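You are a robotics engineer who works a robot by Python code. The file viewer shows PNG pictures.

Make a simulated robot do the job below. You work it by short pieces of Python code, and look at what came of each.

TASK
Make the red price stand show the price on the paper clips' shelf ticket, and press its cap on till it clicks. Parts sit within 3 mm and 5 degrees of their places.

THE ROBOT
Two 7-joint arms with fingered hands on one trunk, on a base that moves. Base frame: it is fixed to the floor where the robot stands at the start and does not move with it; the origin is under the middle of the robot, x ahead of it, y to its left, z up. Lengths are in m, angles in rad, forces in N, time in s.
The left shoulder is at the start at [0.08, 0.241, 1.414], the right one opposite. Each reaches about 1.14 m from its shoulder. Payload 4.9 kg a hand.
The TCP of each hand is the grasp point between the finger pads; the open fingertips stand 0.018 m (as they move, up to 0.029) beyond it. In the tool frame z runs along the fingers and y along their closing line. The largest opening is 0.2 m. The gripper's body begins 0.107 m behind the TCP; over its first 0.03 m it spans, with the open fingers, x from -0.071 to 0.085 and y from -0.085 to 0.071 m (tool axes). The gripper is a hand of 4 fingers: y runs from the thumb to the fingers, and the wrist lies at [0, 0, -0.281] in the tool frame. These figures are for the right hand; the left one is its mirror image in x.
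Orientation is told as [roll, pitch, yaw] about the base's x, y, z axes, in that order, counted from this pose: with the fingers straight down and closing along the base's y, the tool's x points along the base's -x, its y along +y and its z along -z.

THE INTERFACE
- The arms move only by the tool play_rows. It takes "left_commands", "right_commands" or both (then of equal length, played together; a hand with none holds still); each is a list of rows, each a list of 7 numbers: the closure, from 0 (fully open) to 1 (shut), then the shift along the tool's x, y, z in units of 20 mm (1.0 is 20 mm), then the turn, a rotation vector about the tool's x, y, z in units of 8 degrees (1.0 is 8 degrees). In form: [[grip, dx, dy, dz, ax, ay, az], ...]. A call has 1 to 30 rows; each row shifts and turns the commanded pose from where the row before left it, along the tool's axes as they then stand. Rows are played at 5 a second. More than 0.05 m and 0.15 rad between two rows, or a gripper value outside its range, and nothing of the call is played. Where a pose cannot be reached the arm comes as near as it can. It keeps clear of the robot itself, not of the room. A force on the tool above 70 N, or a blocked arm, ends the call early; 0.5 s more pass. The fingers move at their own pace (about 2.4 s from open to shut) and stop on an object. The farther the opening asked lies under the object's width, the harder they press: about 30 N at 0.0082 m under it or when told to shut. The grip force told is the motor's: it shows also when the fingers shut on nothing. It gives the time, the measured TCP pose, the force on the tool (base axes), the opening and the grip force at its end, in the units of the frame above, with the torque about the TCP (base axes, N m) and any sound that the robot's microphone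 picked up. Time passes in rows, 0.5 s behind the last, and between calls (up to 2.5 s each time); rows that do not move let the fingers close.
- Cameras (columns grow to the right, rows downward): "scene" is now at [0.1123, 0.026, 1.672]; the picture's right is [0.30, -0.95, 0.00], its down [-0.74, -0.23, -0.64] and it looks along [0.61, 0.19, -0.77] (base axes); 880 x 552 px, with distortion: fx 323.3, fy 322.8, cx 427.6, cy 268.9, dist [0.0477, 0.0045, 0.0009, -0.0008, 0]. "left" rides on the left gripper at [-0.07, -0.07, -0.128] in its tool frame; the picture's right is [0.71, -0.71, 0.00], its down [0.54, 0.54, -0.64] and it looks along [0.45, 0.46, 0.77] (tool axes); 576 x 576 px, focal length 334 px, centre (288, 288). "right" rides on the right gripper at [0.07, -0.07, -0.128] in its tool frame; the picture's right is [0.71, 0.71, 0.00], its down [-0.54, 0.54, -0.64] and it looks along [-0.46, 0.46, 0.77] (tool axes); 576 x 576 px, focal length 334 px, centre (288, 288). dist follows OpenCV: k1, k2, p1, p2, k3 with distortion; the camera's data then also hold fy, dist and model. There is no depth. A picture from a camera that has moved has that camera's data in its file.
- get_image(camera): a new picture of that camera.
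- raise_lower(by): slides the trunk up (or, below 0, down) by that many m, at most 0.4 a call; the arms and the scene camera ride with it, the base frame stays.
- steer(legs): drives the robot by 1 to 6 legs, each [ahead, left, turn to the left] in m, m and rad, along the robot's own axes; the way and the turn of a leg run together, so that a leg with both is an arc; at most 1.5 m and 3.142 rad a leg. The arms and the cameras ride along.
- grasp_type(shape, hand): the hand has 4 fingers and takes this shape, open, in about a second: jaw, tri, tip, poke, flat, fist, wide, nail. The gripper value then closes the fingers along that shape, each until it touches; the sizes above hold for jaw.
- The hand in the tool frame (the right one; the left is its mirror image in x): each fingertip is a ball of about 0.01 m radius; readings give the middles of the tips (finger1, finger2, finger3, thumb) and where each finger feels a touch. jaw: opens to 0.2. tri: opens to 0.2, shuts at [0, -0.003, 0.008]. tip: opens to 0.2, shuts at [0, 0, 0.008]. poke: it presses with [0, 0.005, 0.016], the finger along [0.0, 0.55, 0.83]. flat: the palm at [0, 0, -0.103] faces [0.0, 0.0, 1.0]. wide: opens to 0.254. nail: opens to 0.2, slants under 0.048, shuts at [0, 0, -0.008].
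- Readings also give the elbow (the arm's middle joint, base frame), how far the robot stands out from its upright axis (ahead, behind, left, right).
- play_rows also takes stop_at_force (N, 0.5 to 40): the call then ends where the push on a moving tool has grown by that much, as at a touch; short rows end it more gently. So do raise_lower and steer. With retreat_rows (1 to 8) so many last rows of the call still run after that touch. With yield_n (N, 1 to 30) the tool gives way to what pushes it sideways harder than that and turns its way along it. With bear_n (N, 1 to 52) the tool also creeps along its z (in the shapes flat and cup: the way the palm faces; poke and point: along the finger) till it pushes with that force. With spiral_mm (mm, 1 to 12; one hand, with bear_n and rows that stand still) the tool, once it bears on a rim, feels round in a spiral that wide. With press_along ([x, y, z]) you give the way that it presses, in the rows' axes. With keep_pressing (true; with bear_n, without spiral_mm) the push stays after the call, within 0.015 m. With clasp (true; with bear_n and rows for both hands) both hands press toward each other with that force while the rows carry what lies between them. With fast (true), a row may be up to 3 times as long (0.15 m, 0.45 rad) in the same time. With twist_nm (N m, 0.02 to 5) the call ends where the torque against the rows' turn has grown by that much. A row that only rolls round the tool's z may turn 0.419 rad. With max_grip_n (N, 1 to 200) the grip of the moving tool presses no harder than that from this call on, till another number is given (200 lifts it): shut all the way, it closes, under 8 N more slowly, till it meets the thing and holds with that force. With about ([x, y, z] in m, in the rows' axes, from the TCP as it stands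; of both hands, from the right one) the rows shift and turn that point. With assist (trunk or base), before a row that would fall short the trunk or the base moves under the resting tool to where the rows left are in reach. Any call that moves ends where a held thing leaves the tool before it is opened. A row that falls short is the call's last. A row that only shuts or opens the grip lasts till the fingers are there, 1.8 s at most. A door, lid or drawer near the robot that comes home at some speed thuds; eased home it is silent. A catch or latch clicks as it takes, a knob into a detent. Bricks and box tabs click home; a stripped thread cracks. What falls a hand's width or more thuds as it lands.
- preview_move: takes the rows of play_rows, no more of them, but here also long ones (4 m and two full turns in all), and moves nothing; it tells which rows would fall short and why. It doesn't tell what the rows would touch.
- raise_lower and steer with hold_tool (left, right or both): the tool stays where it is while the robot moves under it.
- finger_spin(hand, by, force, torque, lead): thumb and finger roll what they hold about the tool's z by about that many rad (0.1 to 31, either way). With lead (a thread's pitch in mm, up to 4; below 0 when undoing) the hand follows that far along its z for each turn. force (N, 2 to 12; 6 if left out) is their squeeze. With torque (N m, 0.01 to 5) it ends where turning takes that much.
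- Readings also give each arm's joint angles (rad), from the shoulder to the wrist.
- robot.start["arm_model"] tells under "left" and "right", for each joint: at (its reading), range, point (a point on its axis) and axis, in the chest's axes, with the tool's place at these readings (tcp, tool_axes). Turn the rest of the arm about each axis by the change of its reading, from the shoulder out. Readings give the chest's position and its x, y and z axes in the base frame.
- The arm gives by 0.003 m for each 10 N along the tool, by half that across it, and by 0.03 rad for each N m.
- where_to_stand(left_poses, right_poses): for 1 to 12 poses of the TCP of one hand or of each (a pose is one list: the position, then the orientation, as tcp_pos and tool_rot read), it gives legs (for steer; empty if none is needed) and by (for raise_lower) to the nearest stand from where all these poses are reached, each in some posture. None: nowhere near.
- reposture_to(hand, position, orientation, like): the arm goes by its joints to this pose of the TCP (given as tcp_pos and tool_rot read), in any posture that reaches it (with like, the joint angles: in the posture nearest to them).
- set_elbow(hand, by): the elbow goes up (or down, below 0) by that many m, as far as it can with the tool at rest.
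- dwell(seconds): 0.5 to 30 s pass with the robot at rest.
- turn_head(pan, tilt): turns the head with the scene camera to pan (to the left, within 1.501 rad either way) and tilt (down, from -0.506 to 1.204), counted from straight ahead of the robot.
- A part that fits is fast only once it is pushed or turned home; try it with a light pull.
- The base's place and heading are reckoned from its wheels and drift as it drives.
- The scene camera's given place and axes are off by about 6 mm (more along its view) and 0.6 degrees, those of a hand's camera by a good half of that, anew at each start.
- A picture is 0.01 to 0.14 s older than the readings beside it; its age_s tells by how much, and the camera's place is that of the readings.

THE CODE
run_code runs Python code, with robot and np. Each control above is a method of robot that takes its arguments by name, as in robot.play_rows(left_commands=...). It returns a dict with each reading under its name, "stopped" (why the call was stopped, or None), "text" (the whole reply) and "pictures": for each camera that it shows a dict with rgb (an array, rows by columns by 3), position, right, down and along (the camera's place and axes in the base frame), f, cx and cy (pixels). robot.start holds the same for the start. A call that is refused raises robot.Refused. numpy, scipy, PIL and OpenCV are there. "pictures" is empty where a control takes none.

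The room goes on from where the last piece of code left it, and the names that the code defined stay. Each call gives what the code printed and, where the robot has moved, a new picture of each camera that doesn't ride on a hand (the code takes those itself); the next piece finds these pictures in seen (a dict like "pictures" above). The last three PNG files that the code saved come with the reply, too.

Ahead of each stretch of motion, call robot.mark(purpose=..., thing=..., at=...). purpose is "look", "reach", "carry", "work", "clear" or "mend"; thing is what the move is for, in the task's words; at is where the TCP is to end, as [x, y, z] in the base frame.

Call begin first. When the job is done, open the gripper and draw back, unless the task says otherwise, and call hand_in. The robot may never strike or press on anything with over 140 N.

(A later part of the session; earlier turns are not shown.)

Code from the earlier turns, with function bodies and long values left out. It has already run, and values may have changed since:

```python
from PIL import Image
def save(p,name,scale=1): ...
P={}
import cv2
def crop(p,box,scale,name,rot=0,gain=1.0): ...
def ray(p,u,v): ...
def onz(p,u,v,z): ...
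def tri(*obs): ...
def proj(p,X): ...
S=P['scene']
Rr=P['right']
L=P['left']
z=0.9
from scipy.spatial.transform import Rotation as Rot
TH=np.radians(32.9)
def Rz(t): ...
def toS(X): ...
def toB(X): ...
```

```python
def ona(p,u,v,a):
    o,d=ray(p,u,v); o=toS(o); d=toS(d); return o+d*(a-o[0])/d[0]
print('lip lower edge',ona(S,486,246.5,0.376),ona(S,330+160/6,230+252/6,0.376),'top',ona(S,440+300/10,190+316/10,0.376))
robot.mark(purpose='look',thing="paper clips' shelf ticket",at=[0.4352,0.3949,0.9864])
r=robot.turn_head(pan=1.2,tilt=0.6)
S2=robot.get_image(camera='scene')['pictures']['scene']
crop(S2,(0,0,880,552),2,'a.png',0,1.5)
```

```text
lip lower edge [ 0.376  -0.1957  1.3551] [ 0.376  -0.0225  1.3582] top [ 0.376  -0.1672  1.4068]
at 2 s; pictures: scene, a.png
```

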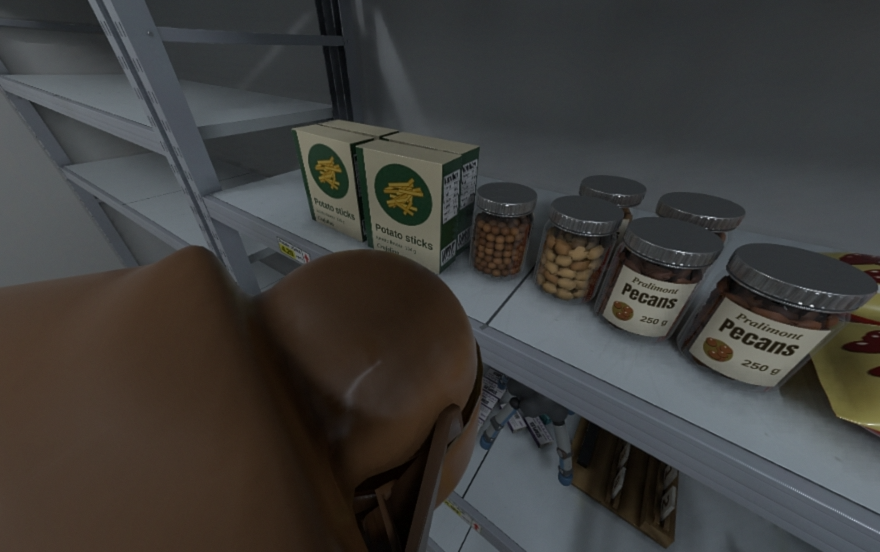

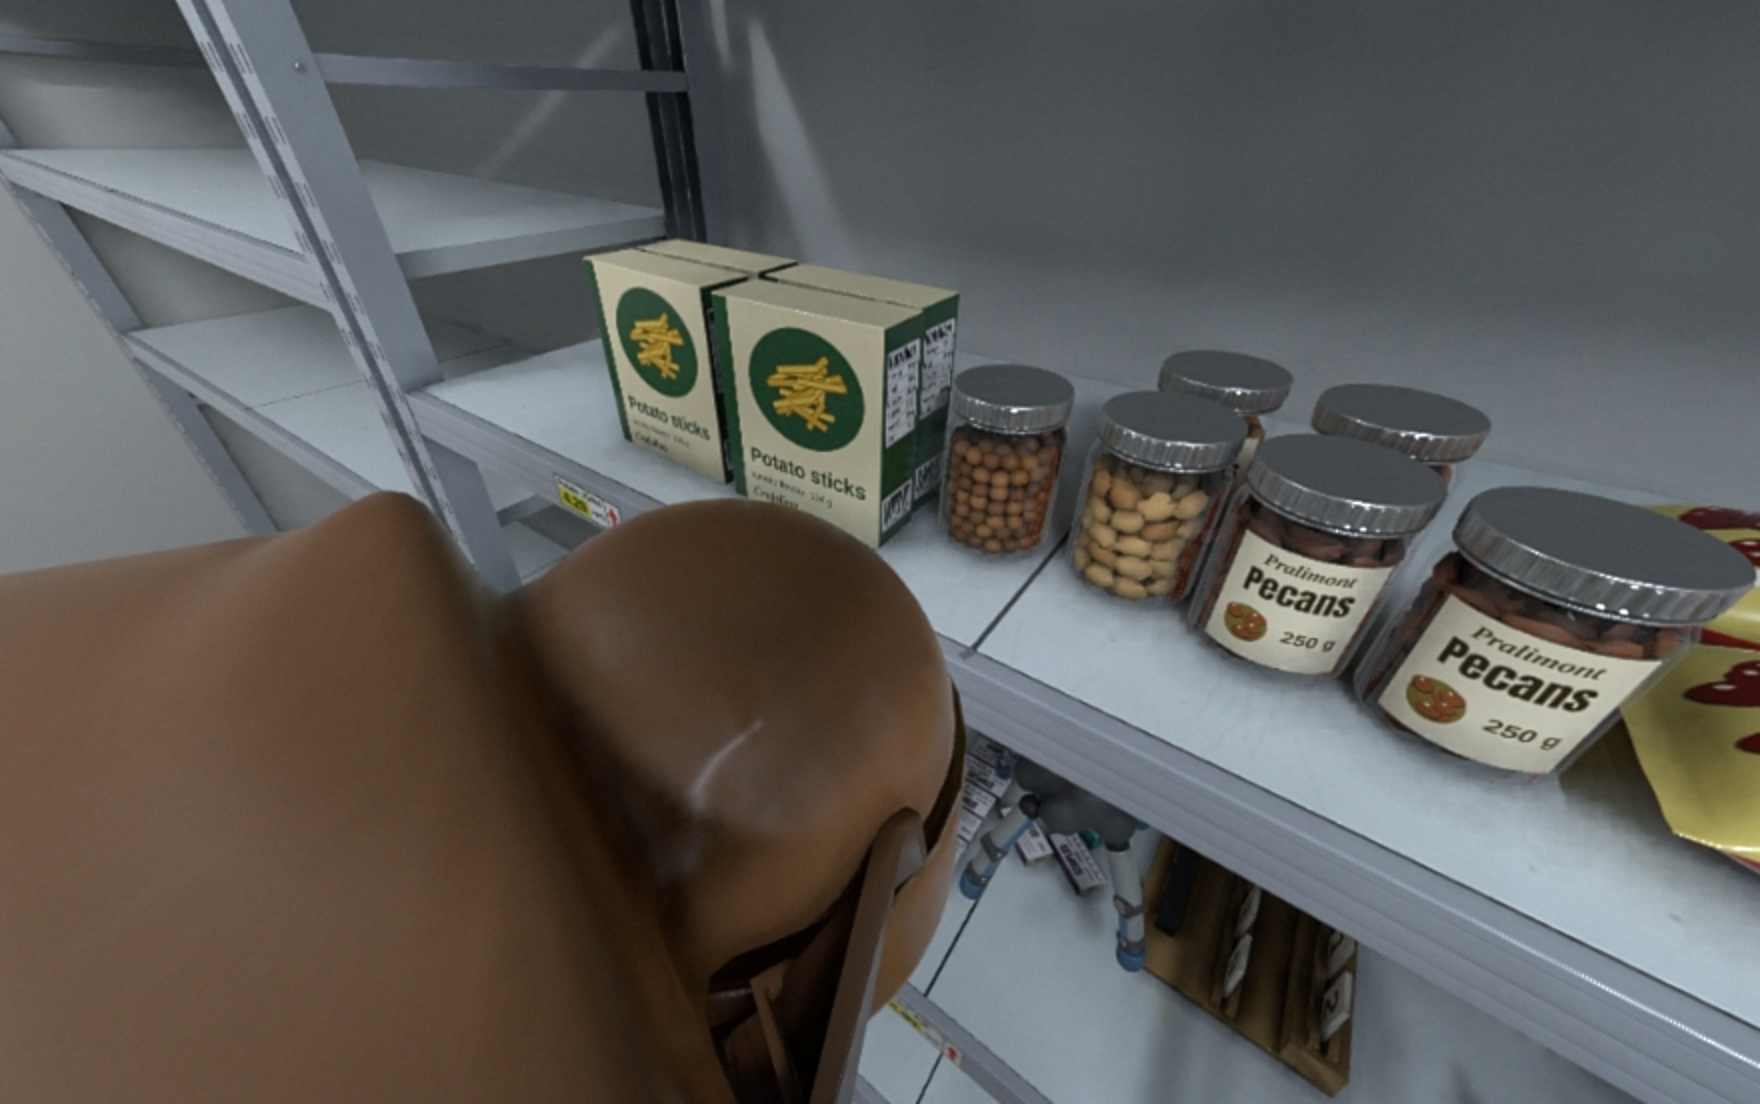

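```python
from scipy.optimize import least_squares
R0=np.diag([-1.,1,-1])
def rpy2R(r): return Rot.from_euler('xyz',r).as_matrix()@R0
def R2rpy(R): return Rot.from_matrix(R@R0.T).as_euler('xyz')
def Rs(yaw_deg): return Rz(TH+np.radians(yaw_deg))@R0
AM=robot.start['arm_model']
def fk(h,q):
    m=AM[h];R=np.eye(3);t=np.zeros(3);pts=[]
    for i in range(7):
        p=np.array(m['point'][i]);ax=np.array(m['axis'][i]);ax=ax/np.linalg.norm(ax)
        pts.append(R@p+t)
        Ri=Rot.from_rotvec(ax*(q[i]-m['at'][i])).as_matrix()
        t=R@(p-Ri@p)+t;R=R@Ri
    return R@np.array(m['tcp'])+t,R@np.array(m['tool_axes']).T,np.array(pts)
def ik(h,p,R,q0,ez=None):
    m=AM[h];lo,hi=np.array(m['range']).T
    def f(q):
        pp,RR,pts=fk(h,q)
        e=list(pp-p)+list(0.3*Rot.from_matrix(RR@R.T).as_rotvec())+list(0.002*(q-q0))
        if ez is not None: e.append(0.1*(pts[3][2]-ez))
        return e
    s=least_squares(f,np.clip(q0,lo+.031,hi-.031),bounds=(lo+.03,hi-.03))
    pp,RR,pts=fk(h,s.x)
    return s.x,np.linalg.norm(pp-p),pts
ST=dict(r)
def upd(r):
    global ST
    ST=dict(r); return r
def pose(h): return np.array(ST[h+'_tcp_pos']),rpy2R(ST[h+'_tool_rot'])
def mkrows(p0,Ra,way,grip,n=None,step=0.04,astep=0.13,g0=None,ease=True):
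    """way: list of (p,R) in base frame; rounded polyline, evenly timed"""
    Ps=[np.array(p0)]+[np.array(w[0]) for w in way];Rl=[Ra]+[w[1] for w in way]
    cost=[max(np.linalg.norm(Ps[i+1]-Ps[i])/step,np.linalg.norm(Rot.from_matrix(Rl[i].T@Rl[i+1]).as_rotvec())/astep,1e-6) for i in range(len(way))]
    C=np.r_[0,np.cumsum(cost)]
    if n is None: n=int(np.ceil(C[-1]))+(1 if ease and C[-1]>2 else 0)
    w=np.ones(n)
    if ease and n>3: w[0]=w[-1]=0.5
    s=np.cumsum(w)/w.sum()*C[-1]
    rows=[];p=Ps[0];R=Ra
    for k,sk in enumerate(s):
        i=min(np.searchsorted(C,sk-1e-9)-1,len(way)-1);i=max(i,0);f=(sk-C[i])/cost[i]
        pn=Ps[i]+f*(Ps[i+1]-Ps[i]);Rn=Rl[i]@Rot.from_rotvec(f*Rot.from_matrix(Rl[i].T@Rl[i+1]).as_rotvec()).as_matrix()
        d=R.T@(pn-p)/0.02;a=Rot.from_matrix(R.T@Rn).as_rotvec()/np.radians(8)
        g=grip if g0 is None else g0+(grip-g0)*(k+1)/n
        rows.append([float(g)]+d.tolist()+a.tolist());p,R=pn,Rn
    return rows
def show(r,hs=('left','right')):
    print('stopped',r['stopped'],'t',r['time'])
    for h in hs:
        R=rpy2R(r[h+'_tool_rot'])
        print(h,'tcpS',toS(r[h+'_tcp_pos']),'rpyS',np.degrees(R2rpy(Rz(-TH)@R)).round(2),'F',toS(r[h+'_contact_force']).round(1),'M',toS(r[h+'_moment']).round(2),'w',r[h+'_grip_width'],'gf',r[h+'_gripper_force'],'elbowS',toS(r[h+'_elbow']),'q',r[h+'_joint angles'])
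    known=set(robot.start.keys())
    for k,v in r.items():
        if k not in known: print('  ',k,v)
# candidates: robot facing the shelf at (a,b), shoulder height zs
for (ra,rb,zs) in [(-0.03,0.10,1.16),(-0.03,0.10,1.05)]:
  print('stand',ra,rb,zs)
  for nm,a,b,zt,yaw in [('far',0.81,-0.16,1.0,-180),('near',0.6,-0.09,0.975,-180),('cap',0.69,-0.02,0.93,-180),('slotR',0.595,-0.44,1.01,-90),('slotL',0.595,-0.33,0.98,-90)]:
    for ez in [1.1,1.2]:
        p=np.array([a-ra,b-rb,zt-zs]);R=Rz(np.radians(yaw))@R0
        q,e,pts=ik('right',p,R,np.array([0.5,1.55,-1.52,1.5,1.59,-1.6,1.0]),ez-zs)
        E=pts[3]+[ra,rb,zs];W=pts[5]+[ra,rb,zs]
        f=(0.39-E[0])/(W[0]-E[0])
        print(nm,ez,round(e,4),q.round(2),'elbow',E.round(3),'at a=.39',(E+f*(W-E)).round(3))
```

```text
stand -0.03 0.1 1.16
far 1.1 0.0003 [ 0.49  1.46 -1.05  1.11  1.21 -1.98  2.1 ] elbow [ 0.457 -0.319  1.13 ] at a=.39 [ 0.39  -0.35   1.101]
far 1.2 0.0 [ 0.55  1.64 -1.39  1.11  1.56 -1.77  2.14] elbow [ 0.446 -0.342  1.2  ] at a=.39 [ 0.39  -0.37   1.188]
near 1.1 0.0 [ 0.75  1.4  -1.22  1.91  1.53 -1.96  2.69] elbow [ 0.396 -0.417  1.101] at a=.39 [ 0.39  -0.427  1.096]
near 1.2 0.0 [ 0.81  1.64 -1.42  1.91  1.69 -1.69  2.68] elbow [ 0.381 -0.438  1.2  ] at a=.39 [ 0.39  -0.424  1.202]
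cap 1.1 0.0 [ 0.54  1.41 -1.29  1.6   1.41 -1.86  2.59] elbow [ 0.446 -0.337  1.101] at a=.39 [ 0.39  -0.409  1.075]
cap 1.2 0.0 [ 0.58  1.66 -1.55  1.6   1.66 -1.59  2.6 ] elbow [ 0.441 -0.352  1.2  ] at a=.39 [ 0.39  -0.419  1.198]
slotR 1.1 0.0003 [ 1.23  1.47 -1.17  1.67  1.5  -1.98  0.4 ] elbow [ 0.229 -0.551  1.129] at a=.39 [ 0.39  -0.502  1.2  ]
slotR 1.2 0.0 [ 1.29  1.64 -1.35  1.67  1.66 -1.78  0.4 ] elbow [ 0.208 -0.559  1.2  ] at a=.39 [ 0.39  -0.503  1.243]
slotL 1.1 0.0 [ 1.13  1.4  -1.2   1.83  1.5  -1.98  0.65] elbow [ 0.268 -0.528  1.101] at a=.39 [ 0.39  -0.454  1.16 ]
slotL 1.2 0.0 [ 1.2   1.65 -1.41  1.83  1.69 -1.71  0.65] elbow [ 0.244 -0.543  1.2  ] at a=.39 [ 0.39  -0.455  1.225]
stand -0.03 0.1 1.05
far 1.1 0.0002 [ 0.47  1.69 -1.16  0.98  1.44 -1.98  2.08] elbow [ 0.456 -0.309  1.122] at a=.39 [ 0.39  -0.337  1.092]
far 1.2 0.0 [ 0.51  1.91 -1.6   0.97  1.87 -1.74  2.05] elbow [ 0.433 -0.313  1.199] at a=.39 [ 0.39  -0.331  1.19 ]
near 1.1 0.0 [ 0.75  1.65 -1.17  1.82  1.75 -1.94  2.69] elbow [ 0.397 -0.417  1.101] at a=.39 [ 0.39  -0.429  1.095]
near 1.2 0.0 [ 0.82  1.89 -1.38  1.82  1.93 -1.67  2.62] elbow [ 0.361 -0.425  1.2  ] at a=.39 [ 0.39  -0.384  1.207]
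cap 1.1 0.0 [ 0.54  1.66 -1.31  1.54  1.65 -1.83  2.59] elbow [ 0.447 -0.338  1.1  ] at a=.39 [ 0.39  -0.412  1.075]
cap 1.2 0.0 [ 0.57  1.91 -1.59  1.54  1.91 -1.56  2.53] elbow [ 0.422 -0.336  1.2  ] at a=.39 [ 0.39  -0.374  1.198]
slotR 1.1 0.0002 [ 1.22  1.7  -1.16  1.56  1.7  -1.98  0.39] elbow [ 0.231 -0.545  1.122] at a=.39 [ 0.39  -0.499  1.196]
slotR 1.2 0.0 [ 1.29  1.89 -1.38  1.56  1.9  -1.76  0.34] elbow [ 0.202 -0.536  1.199] at a=.39 [ 0.39  -0.49   1.243]
slotL 1.1 0.0 [ 1.13  1.65 -1.17  1.74  1.72 -1.95  0.66] elbow [ 0.268 -0.529  1.1  ] at a=.39 [ 0.39  -0.455  1.16 ]
slotL 1.2 0.0 [ 1.21  1.89 -1.39  1.74  1.92 -1.69  0.58] elbow [ 0.233 -0.523  1.199] at a=.39 [ 0.39  -0.439  1.226]
at 2 s; pictures: none, as the robot has not moved
```

```python
tgt=toB([0.31,-0.256,1.0])
robot.mark(purpose='reach',thing='digit cards for the price stand',at=tgt.tolist())
r=upd(robot.grasp_type(shape='tip',hand='right'))
print(r['right_fingertips'],r['right_grip_width'])
p,R=pose('right')
rows=mkrows(p,R,[(tgt,Rs(-135))],0.8,g0=0.2)
pv=robot.preview_move(right_commands=rows);print(len(rows),pv['text'])
```

```text
[[0.1441, -0.0006, -0.011], [-0.0002, 0.109, 0.0078], [-0.1437, 0.0009, -0.0116], [-0.0003, -0.1094, 0.0078]] 0.1997
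15 every row is in reach
right fingertips at the last pose, as now bent (base frame): [[0.428, 0.094, 1.012], [0.504, -0.07, 0.993], [0.367, -0.187, 1.012], [0.29, -0.023, 0.992]]
at 2 s; pictures: scene
```

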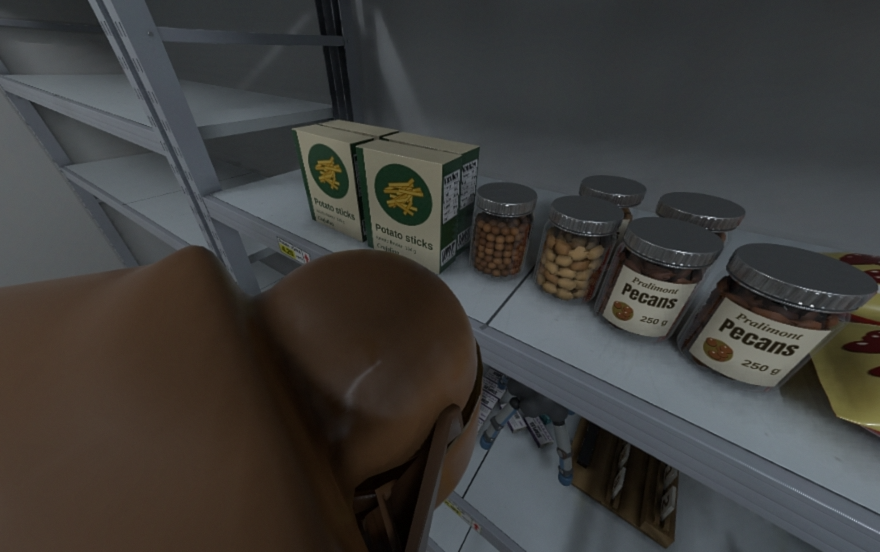

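```python
r=upd(robot.play_rows(right_commands=rows));show(r)
print(r['right_fingertips'],r['pictures'].keys())
R1=robot.get_image(camera='right')['pictures']['right']
crop(R1,(0,0,576,576),1.6,'a.png',0,1.4)
```

```text
stopped None t 6.8
left tcpS [0.5801 0.0953 0.9865] rpyS [ -0.06   0.23 -32.73] F [0.7 1.  0.4] M [ 0.03 -0.02 -0.02] w 0.2 gf 0.0 elbowS [0.4357 0.4802 1.214 ] q [1.611, 1.124, -1.773, 2.344, -2.028, 1.744, -0.831]
right tcpS [ 0.3103 -0.2554  0.9994] rpyS [  -0.06    0.06 -134.89] F [-0.4  0.9 -0.3] M [-0.04 -0.    0.  ] w 0.0393 gf 0.1 elbowS [ 0.1226 -0.6291  1.2749] q [0.635, 1.265, -1.815, 2.393, 1.187, -1.634, 1.993]
   right joints allow a turn about the tool's z of [1.222, -5.236]
[[0.1456, -0.0001, -0.0142], [0.0, 0.0298, 0.0077], [-0.1464, -0.0001, -0.0144], [-0.0003, -0.0305, 0.0075]] dict_keys([])
at 7 s; pictures: scene, a.png
```

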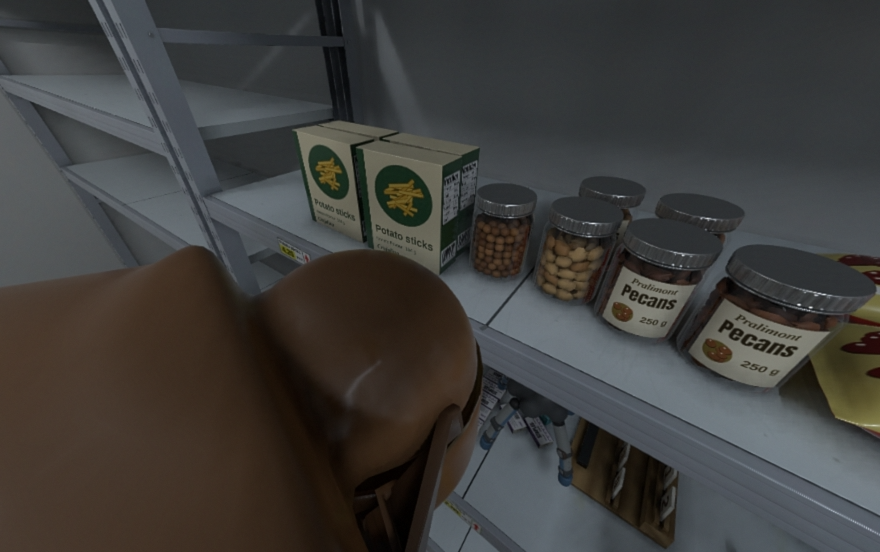

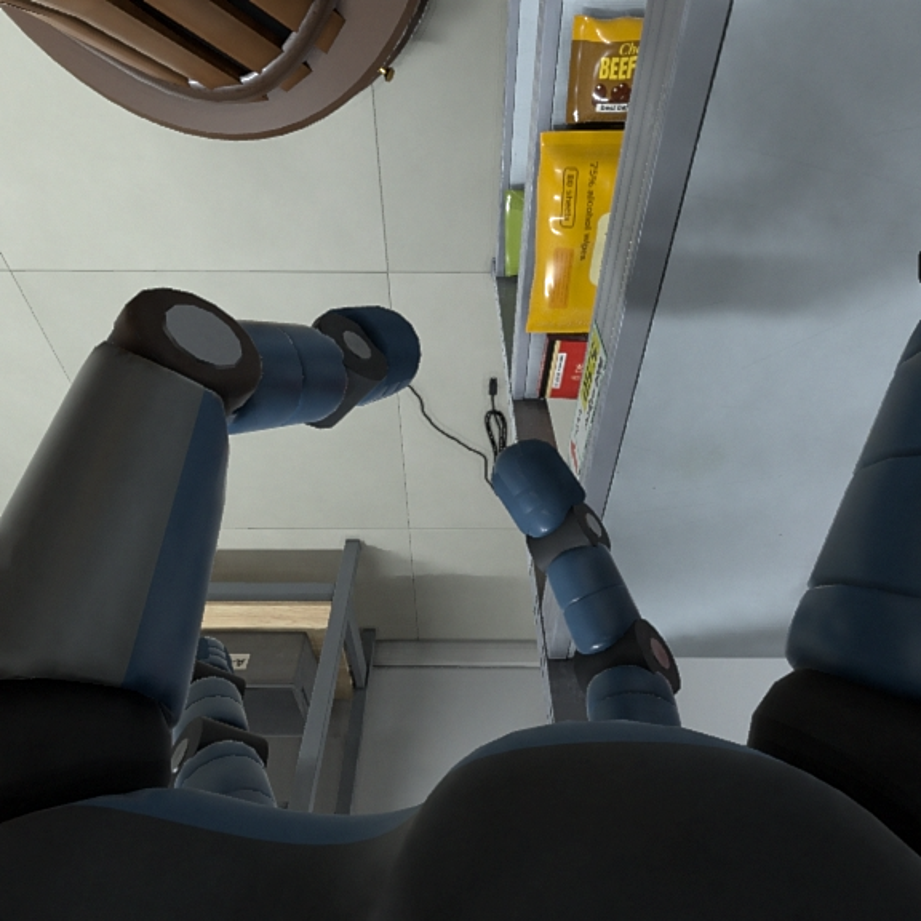

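```python
robot.mark(purpose='reach',thing='digit cards under the upper shelf',at=ST['right_tcp_pos'])
r=upd(robot.raise_lower(by=-0.35,hold_tool='both'));show(r)
print(r['chest position'],r['robot x, y, heading'],r['stands out'])
```

```text
stopped None t 12.5
left tcpS [0.58   0.0951 0.9864] rpyS [ -0.06   0.17 -32.73] F [-0.8  0.  -0.5] M [-0.    0.01  0.  ] w 0.2001 gf 0.1 elbowS [0.5298 0.4629 1.0804] q [1.391, 1.548, -0.995, 2.285, -1.187, 2.011, -0.597]
right tcpS [ 0.3104 -0.2555  0.9996] rpyS [  -0.17    0.06 -134.89] F [-0.1  0.3  0. ] M [-0.02 -0.01 -0.02] w 0.0393 gf 0.2 elbowS [ 0.1718 -0.6217  1.1393] q [0.513, 1.684, -1.026, 2.3, 2.035, -1.883, 2.103]
[0.0038, 0.0021, 1.0663] [-0.001, 0.0012, 0.004] [0.57, 0.3, 0.76, 0.509]
at 12 s; pictures: scene
```

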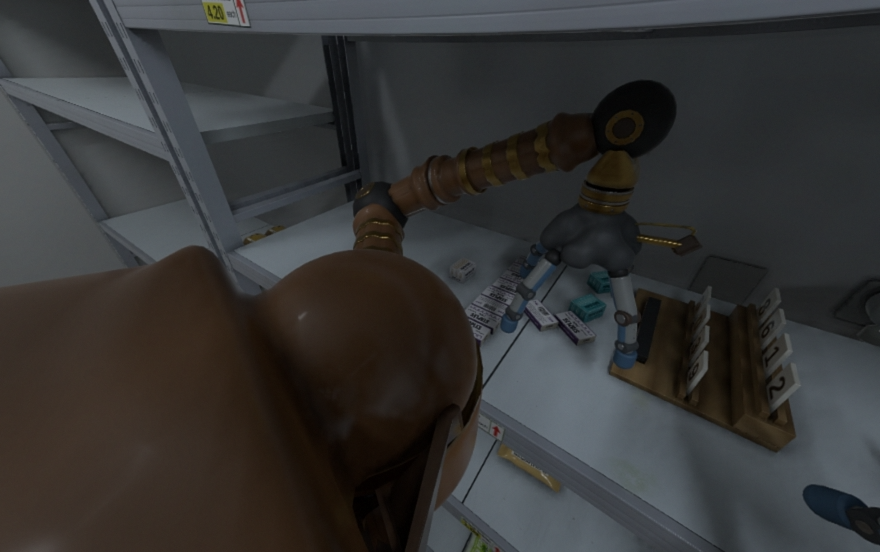

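```python
S3=robot.get_image(camera='scene')['pictures']['scene']
print(toS(S3['position']))
crop(S3,(600,250,830,460),5,'a.png',0,2.0)
robot.mark(purpose='look',thing="paper clips' shelf ticket and the price stand",at=ST['right_tcp_pos'])
r=upd(robot.turn_head(pan=0.25,tilt=0.55))
S4=robot.get_image(camera='scene')['pictures']['scene']
print(toS(S4['position']))
crop(S4,(0,0,880,552),2,'b.png',0,1.6)
```

```text
[0.1058 0.0374 1.3479]
[ 0.1202 -0.0473  1.3524]
at 14 s; pictures: scene, a.png, b.png
```

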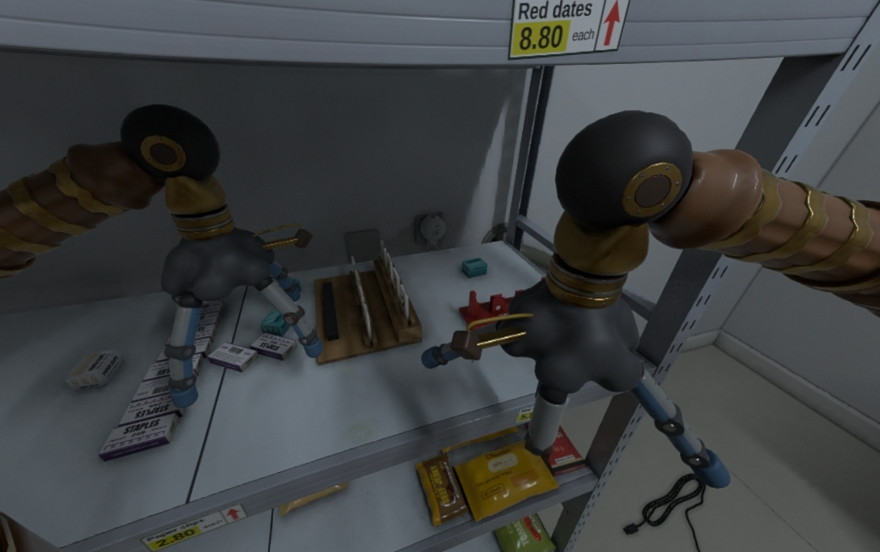

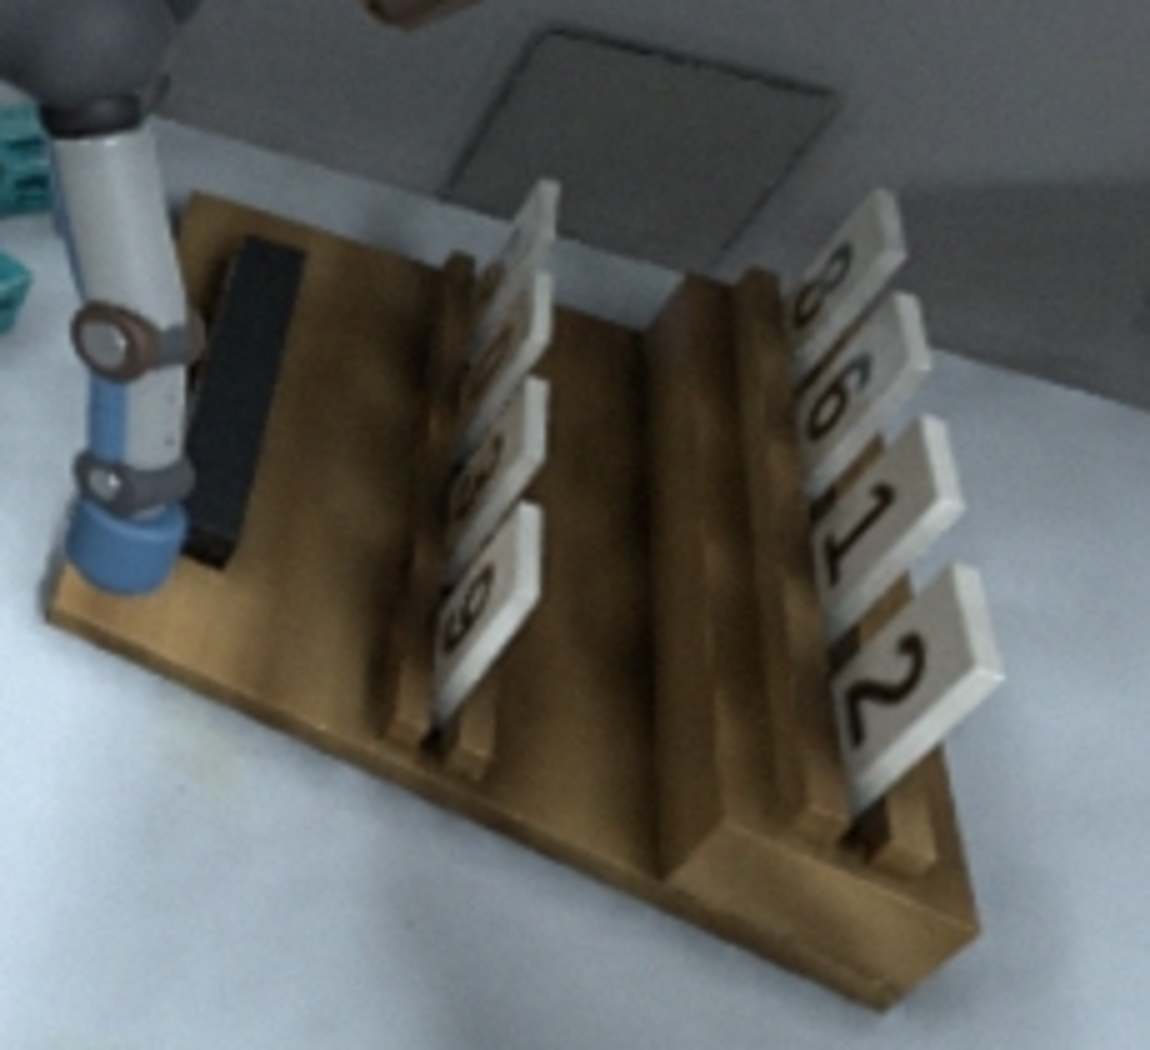

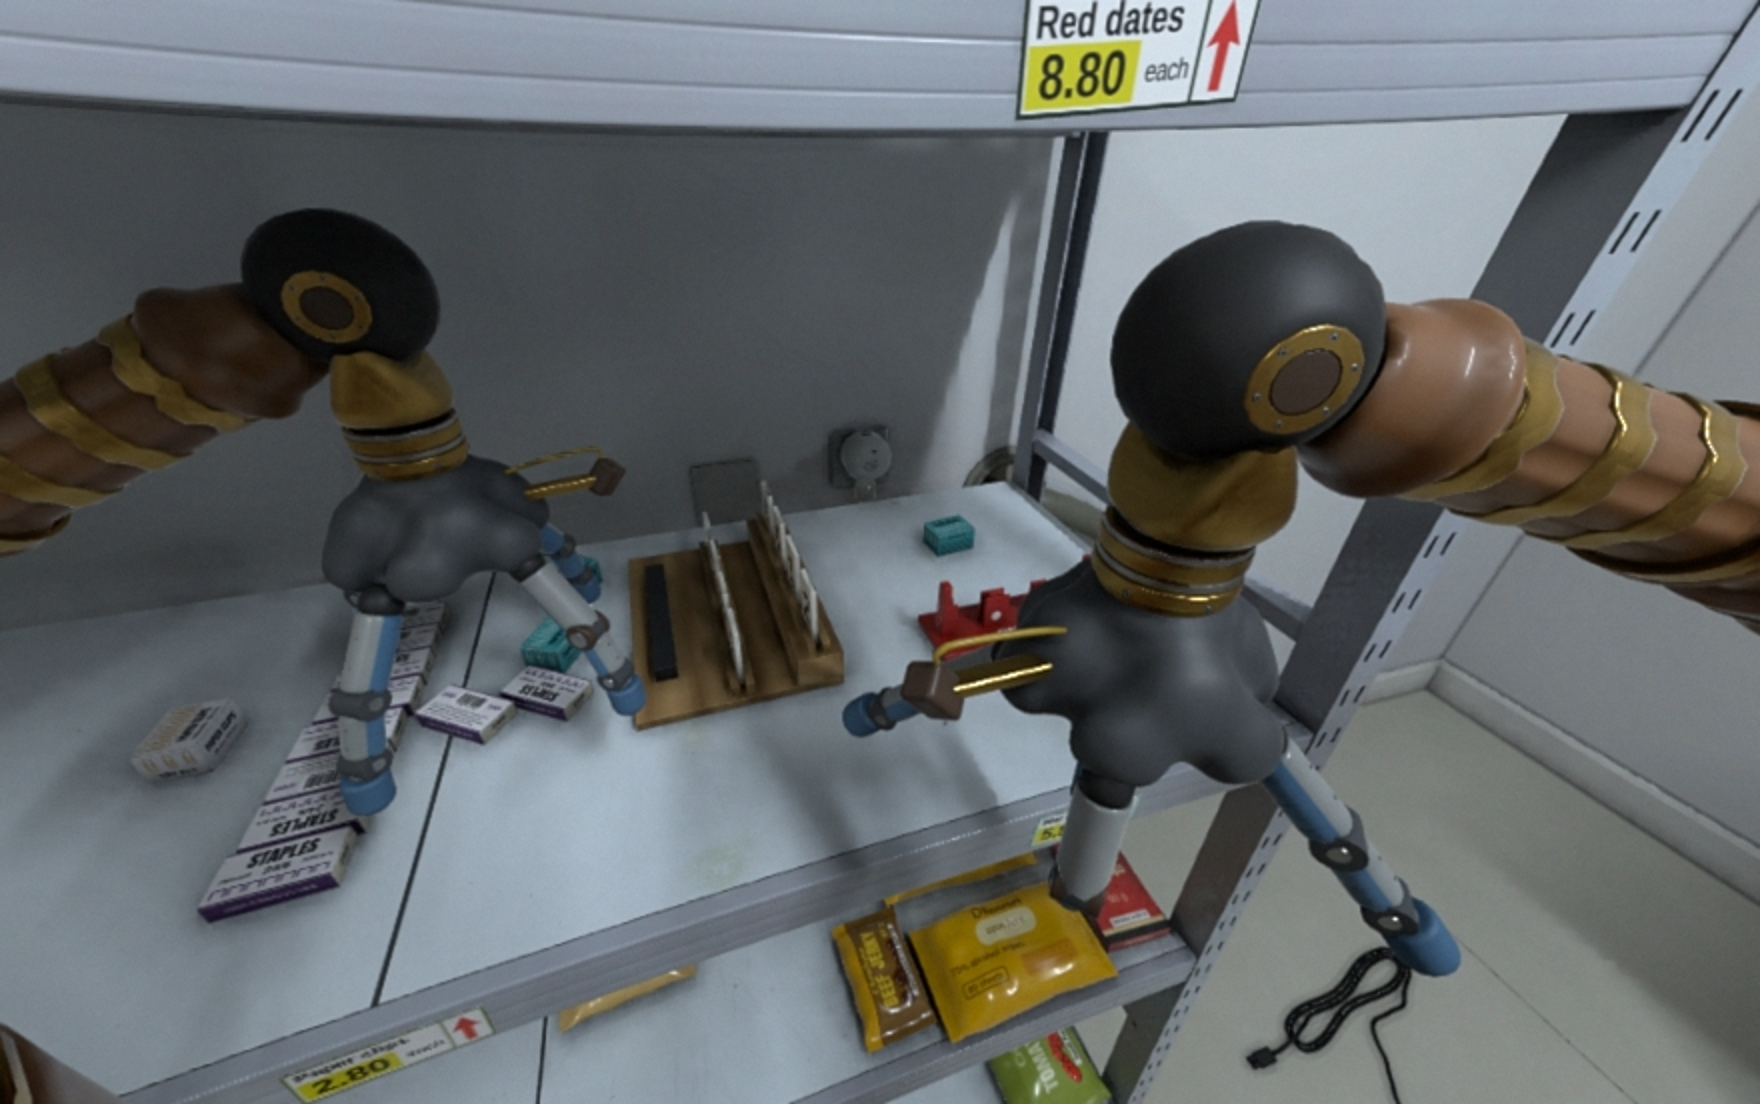

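```python
def projN(p,X):
    X=np.asarray(X,float)-p['position']
    x,y,z=X@p['right'],X@p['down'],X@p['along']
    x=x/z;y=y/z
    if 'dist' in p:
        k1,k2,p1,p2,k3=p['dist'];r2=x*x+y*y
        f=1+k1*r2+k2*r2*r2+k3*r2**3
        x,y=x*f+2*p1*x*y+p2*(r2+2*x*x),y*f+p1*(r2+2*y*y)+2*p2*x*y
    return np.stack([p['cx']+p['f']*x,p['cy']+p.get('fy',p['f'])*y],-1)
def rect(p,o,eu,ev,W,H,res=0.00015,gain=1.8):
    uu,vv=np.meshgrid(np.arange(0,W,res),np.arange(0,H,res))
    X=np.array(o)+uu[...,None]*np.array(eu)+vv[...,None]*np.array(ev)
    uv=(projN(p,X@Rz(TH).T)-0.5).astype(np.float32)
    return np.clip(cv2.remap(p['rgb'],uv[...,0],uv[...,1],cv2.INTER_CUBIC)*gain,0,255).astype(np.uint8)
Image.fromarray(rect(S4,[0.376,0.24,0.91],[0,-1,0],[0,0,-1],0.16,0.08)).save('a.png')
A=rect(S3,[0.86,-0.163,1.02],[-1,0,0],[0,0,-1],0.32,0.11,0.00025,2.2);B=rect(S3,[0.86,-0.092,0.995],[-1,0,0],[0,0,-1],0.32,0.11,0.00025,2.2)
Image.fromarray(np.vstack([A,B])).save('b.png')
crop(S4,(300,215,540,375),6,'c.png',0,2.0)
```

```text
at 14 s; pictures: a.png, b.png, c.png
```

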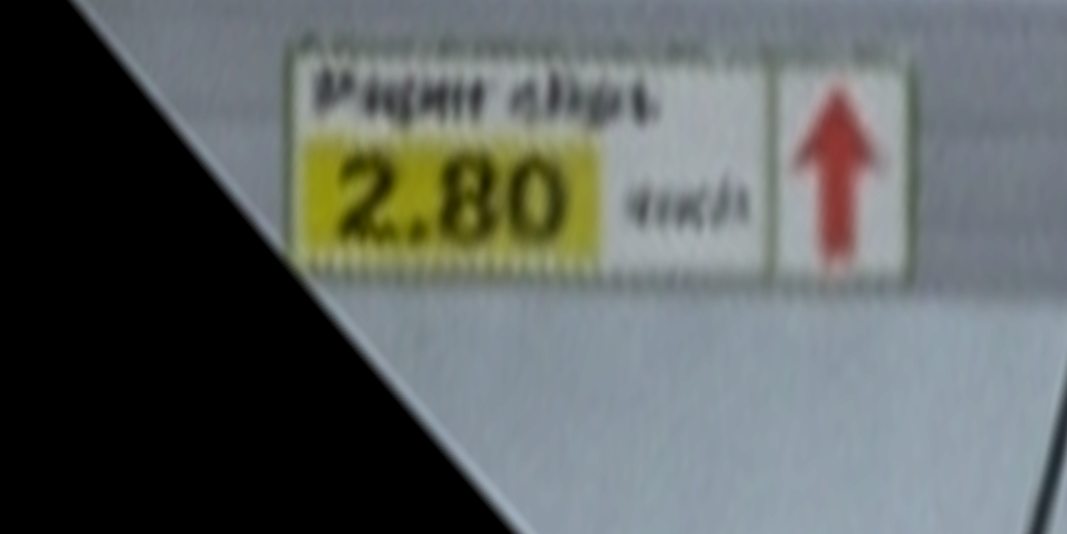

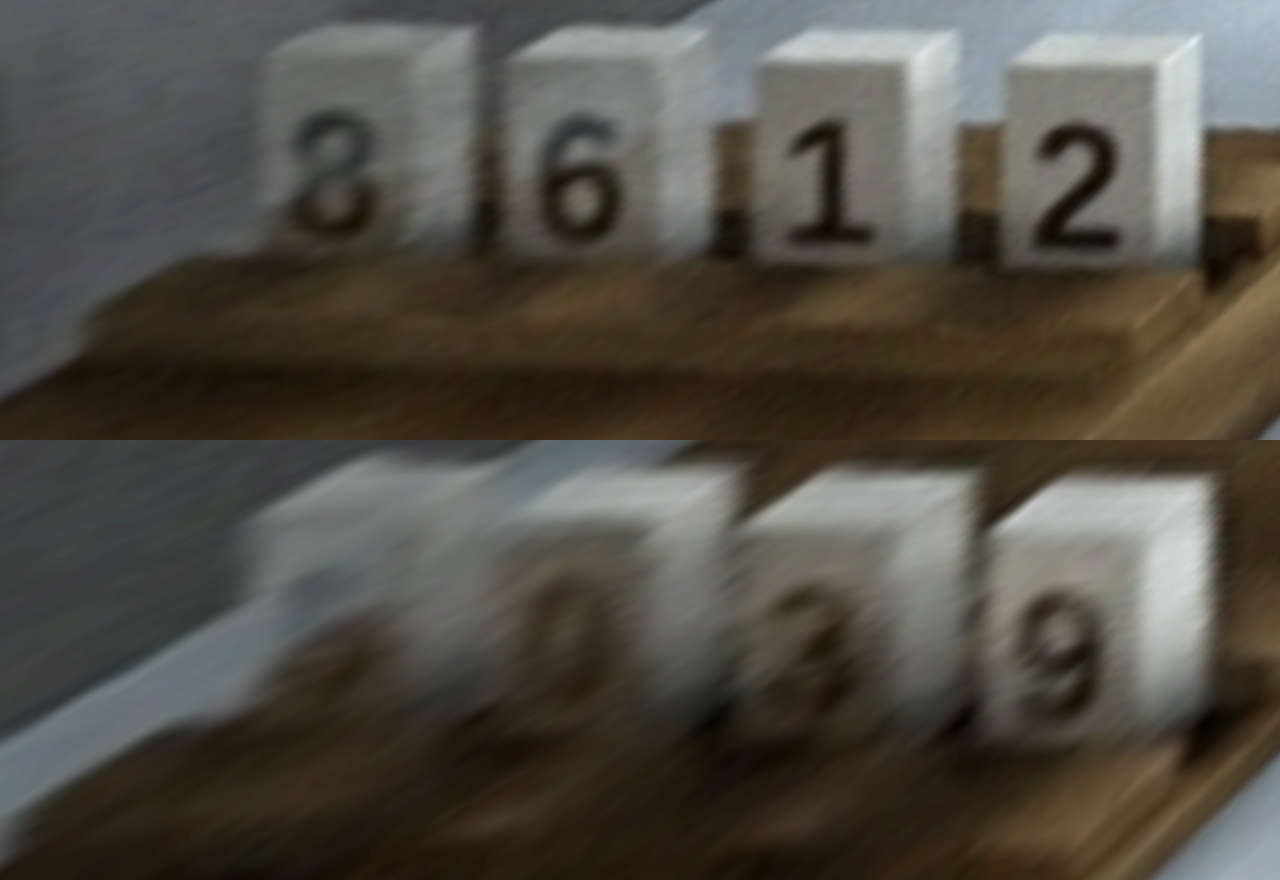

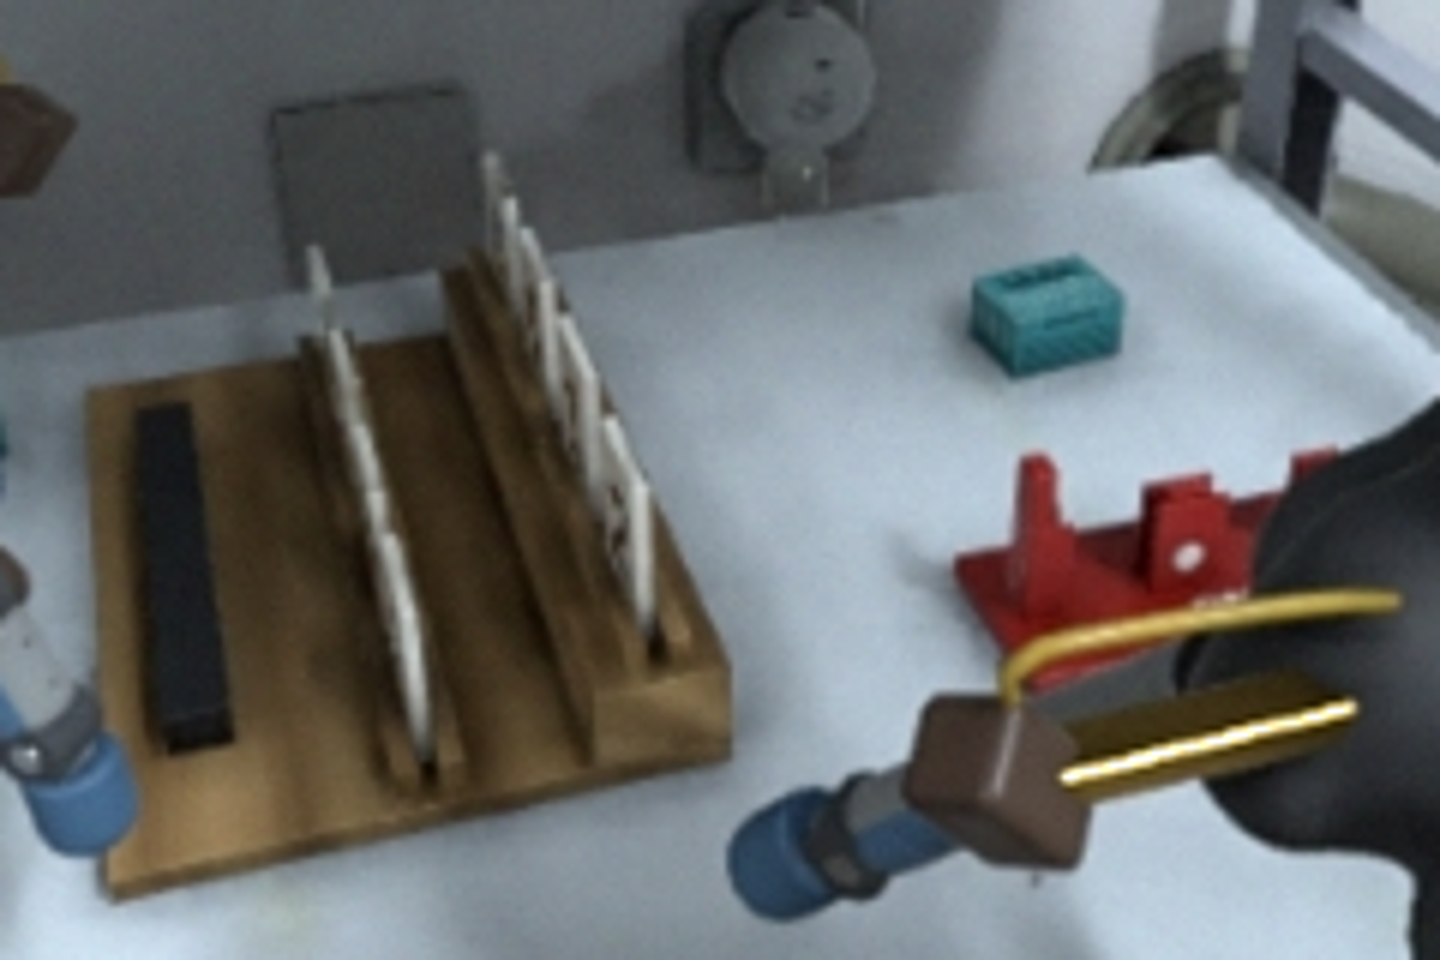

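```python
def c3(u,v): return (S3,600+u/5,250+v/5)
def c4(u,v): return (S4,300+u/6,215+v/6)
def cr(u,v): return (Rr,430-u/6,460-v/6)
def cs(u,v): return (Rr,250-u/6,360-v/6)
def T(*o):
    X,e=tri(*o); return toS(X),np.round(np.array(e)*1000,1)
print('plate TR',T(c3(838,97),c4(465,90),(Rr,390/1.5,690/1.5)))
print('plate TL',T(c3(550,30),c4(272,110),(Rr,452/1.5,694/1.5)))
print('rack FL',T(c3(50,622),c4(113,900),cr(92,808)))
print('rack FR',T(c3(885,1010),c4(730,757),cr(783,915)))
print('rack FRtop',T(c3(978,930),c4(728,662),cr(780,800)))
print('rack BL',T(c3(195,190),c4(88,390),cr(437,267)))
print('2 near top',T(c3(992,675),c4(640,487),cr(690,541)),'far',T(c3(965,567),c4(610,418),cr(735,437)))
print('1 near top',T(c3(953,503),c4(590,375),cr(758,382)),'far',T(c3(933,420),c4(566,317),cr(795,298)))
print('6 near top',T(c3(921,365),c4(547,282),cr(816,243)),'far',T(c3(906,293),c4(528,229),cr(850,177)))
print('8 near top',T(c3(897,250),c4(510,198),cr(872,125)),'far',T(c3(884,190),c4(491,152),cr(897,73)))
print('9 near top',T(c3(531,592),cr(404,601)),'far',T(c3(531,505),cr(463,506)))
print('3 near top',T(c3(537,450),cr(492,450)),'far',T(c3(537,378),cr(542,370)))
print('0 near top',T(c3(543,335),cr(567,320)),'far',T(c3(543,272),cr(610,255)))
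print('x far top',T(c3(549,180),c4(316,247),cr(672,147)))
print('post',T(c4(1037,458),cs(210,82)))
print('dot',T(c4(1188,556),cs(416,293)))
print('cap FR top',T(c3(236,547),c4(228,707),cr(287,655)),'cap BR top',T(c3(305,253),c4(190,403),cr(490,305)),'BL',T(c3(246,237),c4(138,408),cr(437,300)))
```

```text
plate TR (array([ 0.946 , -0.1796,  0.9675]), array([3.2, 3.7, 1.2]))
plate TL (array([ 0.9391, -0.0921,  0.9706]), array([3.6, 5.2, 1.8]))
rack FL (array([0.5562, 0.0031, 0.9058]), array([3.7, 4.6, 1.1]))
rack FR (array([ 0.5569, -0.1855,  0.9039]), array([3.8, 4.1, 1.5]))
rack FRtop (array([ 0.5581, -0.1856,  0.9422]), array([4.4, 4.1, 1.8]))
rack BL (array([0.8236, 0.0009, 0.9143]), array([3. , 3.9, 1. ]))
2 near top (array([ 0.5733, -0.1633,  1.004 ]), array([3.7, 4.1, 1. ])) far (array([ 0.6123, -0.1636,  1.0042]), array([3.5, 3.4, 1.6]))
1 near top (array([ 0.6361, -0.1634,  1.0052]), array([3.2, 3.7, 0.9])) far (array([ 0.6732, -0.1638,  1.0056]), array([3.3, 3.2, 1.3]))
6 near top (array([ 0.6985, -0.1633,  1.0062]), array([3.2, 3.3, 1.8])) far (array([ 0.7371, -0.1644,  1.006 ]), array([2.6, 2.7, 0.8]))
8 near top (array([ 0.7639, -0.1643,  1.0061]), array([3.7, 3.5, 2.2])) far (array([ 0.8007, -0.1645,  1.0061]), array([3.3, 3.7, 0.8]))
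9 near top (array([ 0.5703, -0.0934,  0.9774]), array([1., 1.])) far (array([ 0.6107, -0.0936,  0.9756]), array([1.4, 1.4]))
3 near top (array([ 0.6337, -0.0936,  0.9775]), array([0.7, 0.7])) far (array([ 0.6739, -0.0938,  0.9757]), array([1., 1.]))
0 near top (array([ 0.6958, -0.0942,  0.9778]), array([1., 1.])) far (array([ 0.7363, -0.0942,  0.9755]), array([0.5, 0.5]))
x far top (array([ 0.8039, -0.0932,  0.9749]), array([2.8, 3.2, 0.8]))
post (array([ 0.5918, -0.3004,  0.9727]), array([0.4, 0.4]))
dot (array([ 0.5844, -0.359 ,  0.9225]), array([0.8, 0.8]))
cap FR top (array([ 0.6051, -0.0363,  0.9249]), array([4.2, 5. , 1. ])) cap BR top (array([ 0.7756, -0.0372,  0.9312]), array([3. , 3.5, 0.7])) BL (array([ 0.7775, -0.0183,  0.93  ]), array([3.8, 4.5, 0.8]))
at 14 s; pictures: none, as the robot has not moved
```

```python
def onb(p,u,v,b):
    o,d=ray(p,u,v); o=toS(o); d=toS(d); return o+d*(b-o[1])/d[1]
def onzS(p,u,v,z): return toS(onz(p,u,v,z))
crop(S4,(480,170,720,400),5,'a.png',0,1.6)
crop(Rr,(70,260,250,360),8,'b.png',180,2.4)
crop(S3,(200,130,400,280),6,'c.png',0,2)
for b in [-0.565,-0.58]:
    print([onb(S4,u/2,v/2,b) for u,v in [(1040,430),(1034,455),(1107,480),(1250,575),(1310,612),(1295,640),(1245,600)]])
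print(onzS(S4,1005/2,482/2,0.9),onzS(S4,1085/2,557/2,0.9))
```

```text
[array([ 0.8497, -0.565 ,  1.0002]), array([ 0.8542, -0.565 ,  0.9599]), array([ 0.699 , -0.565 ,  0.9935]), array([ 0.4868, -0.565 ,  0.9937]), array([ 0.4253, -0.565 ,  0.9958]), array([ 0.4266, -0.565 ,  0.963 ]), array([ 0.4823, -0.565 ,  0.9673])]
[array([ 0.8709, -0.58  ,  0.99  ]), array([ 0.8755, -0.58  ,  0.9486]), array([ 0.7157, -0.58  ,  0.9831]), array([ 0.4975, -0.58  ,  0.9833]), array([ 0.4341, -0.58  ,  0.9855]), array([ 0.4355, -0.58  ,  0.9517]), array([ 0.4928, -0.58  ,  0.9561])]
[ 0.8937 -0.5487  0.9   ] [ 0.6768 -0.5388  0.9   ]
at 14 s; pictures: a.png, b.png, c.png
```

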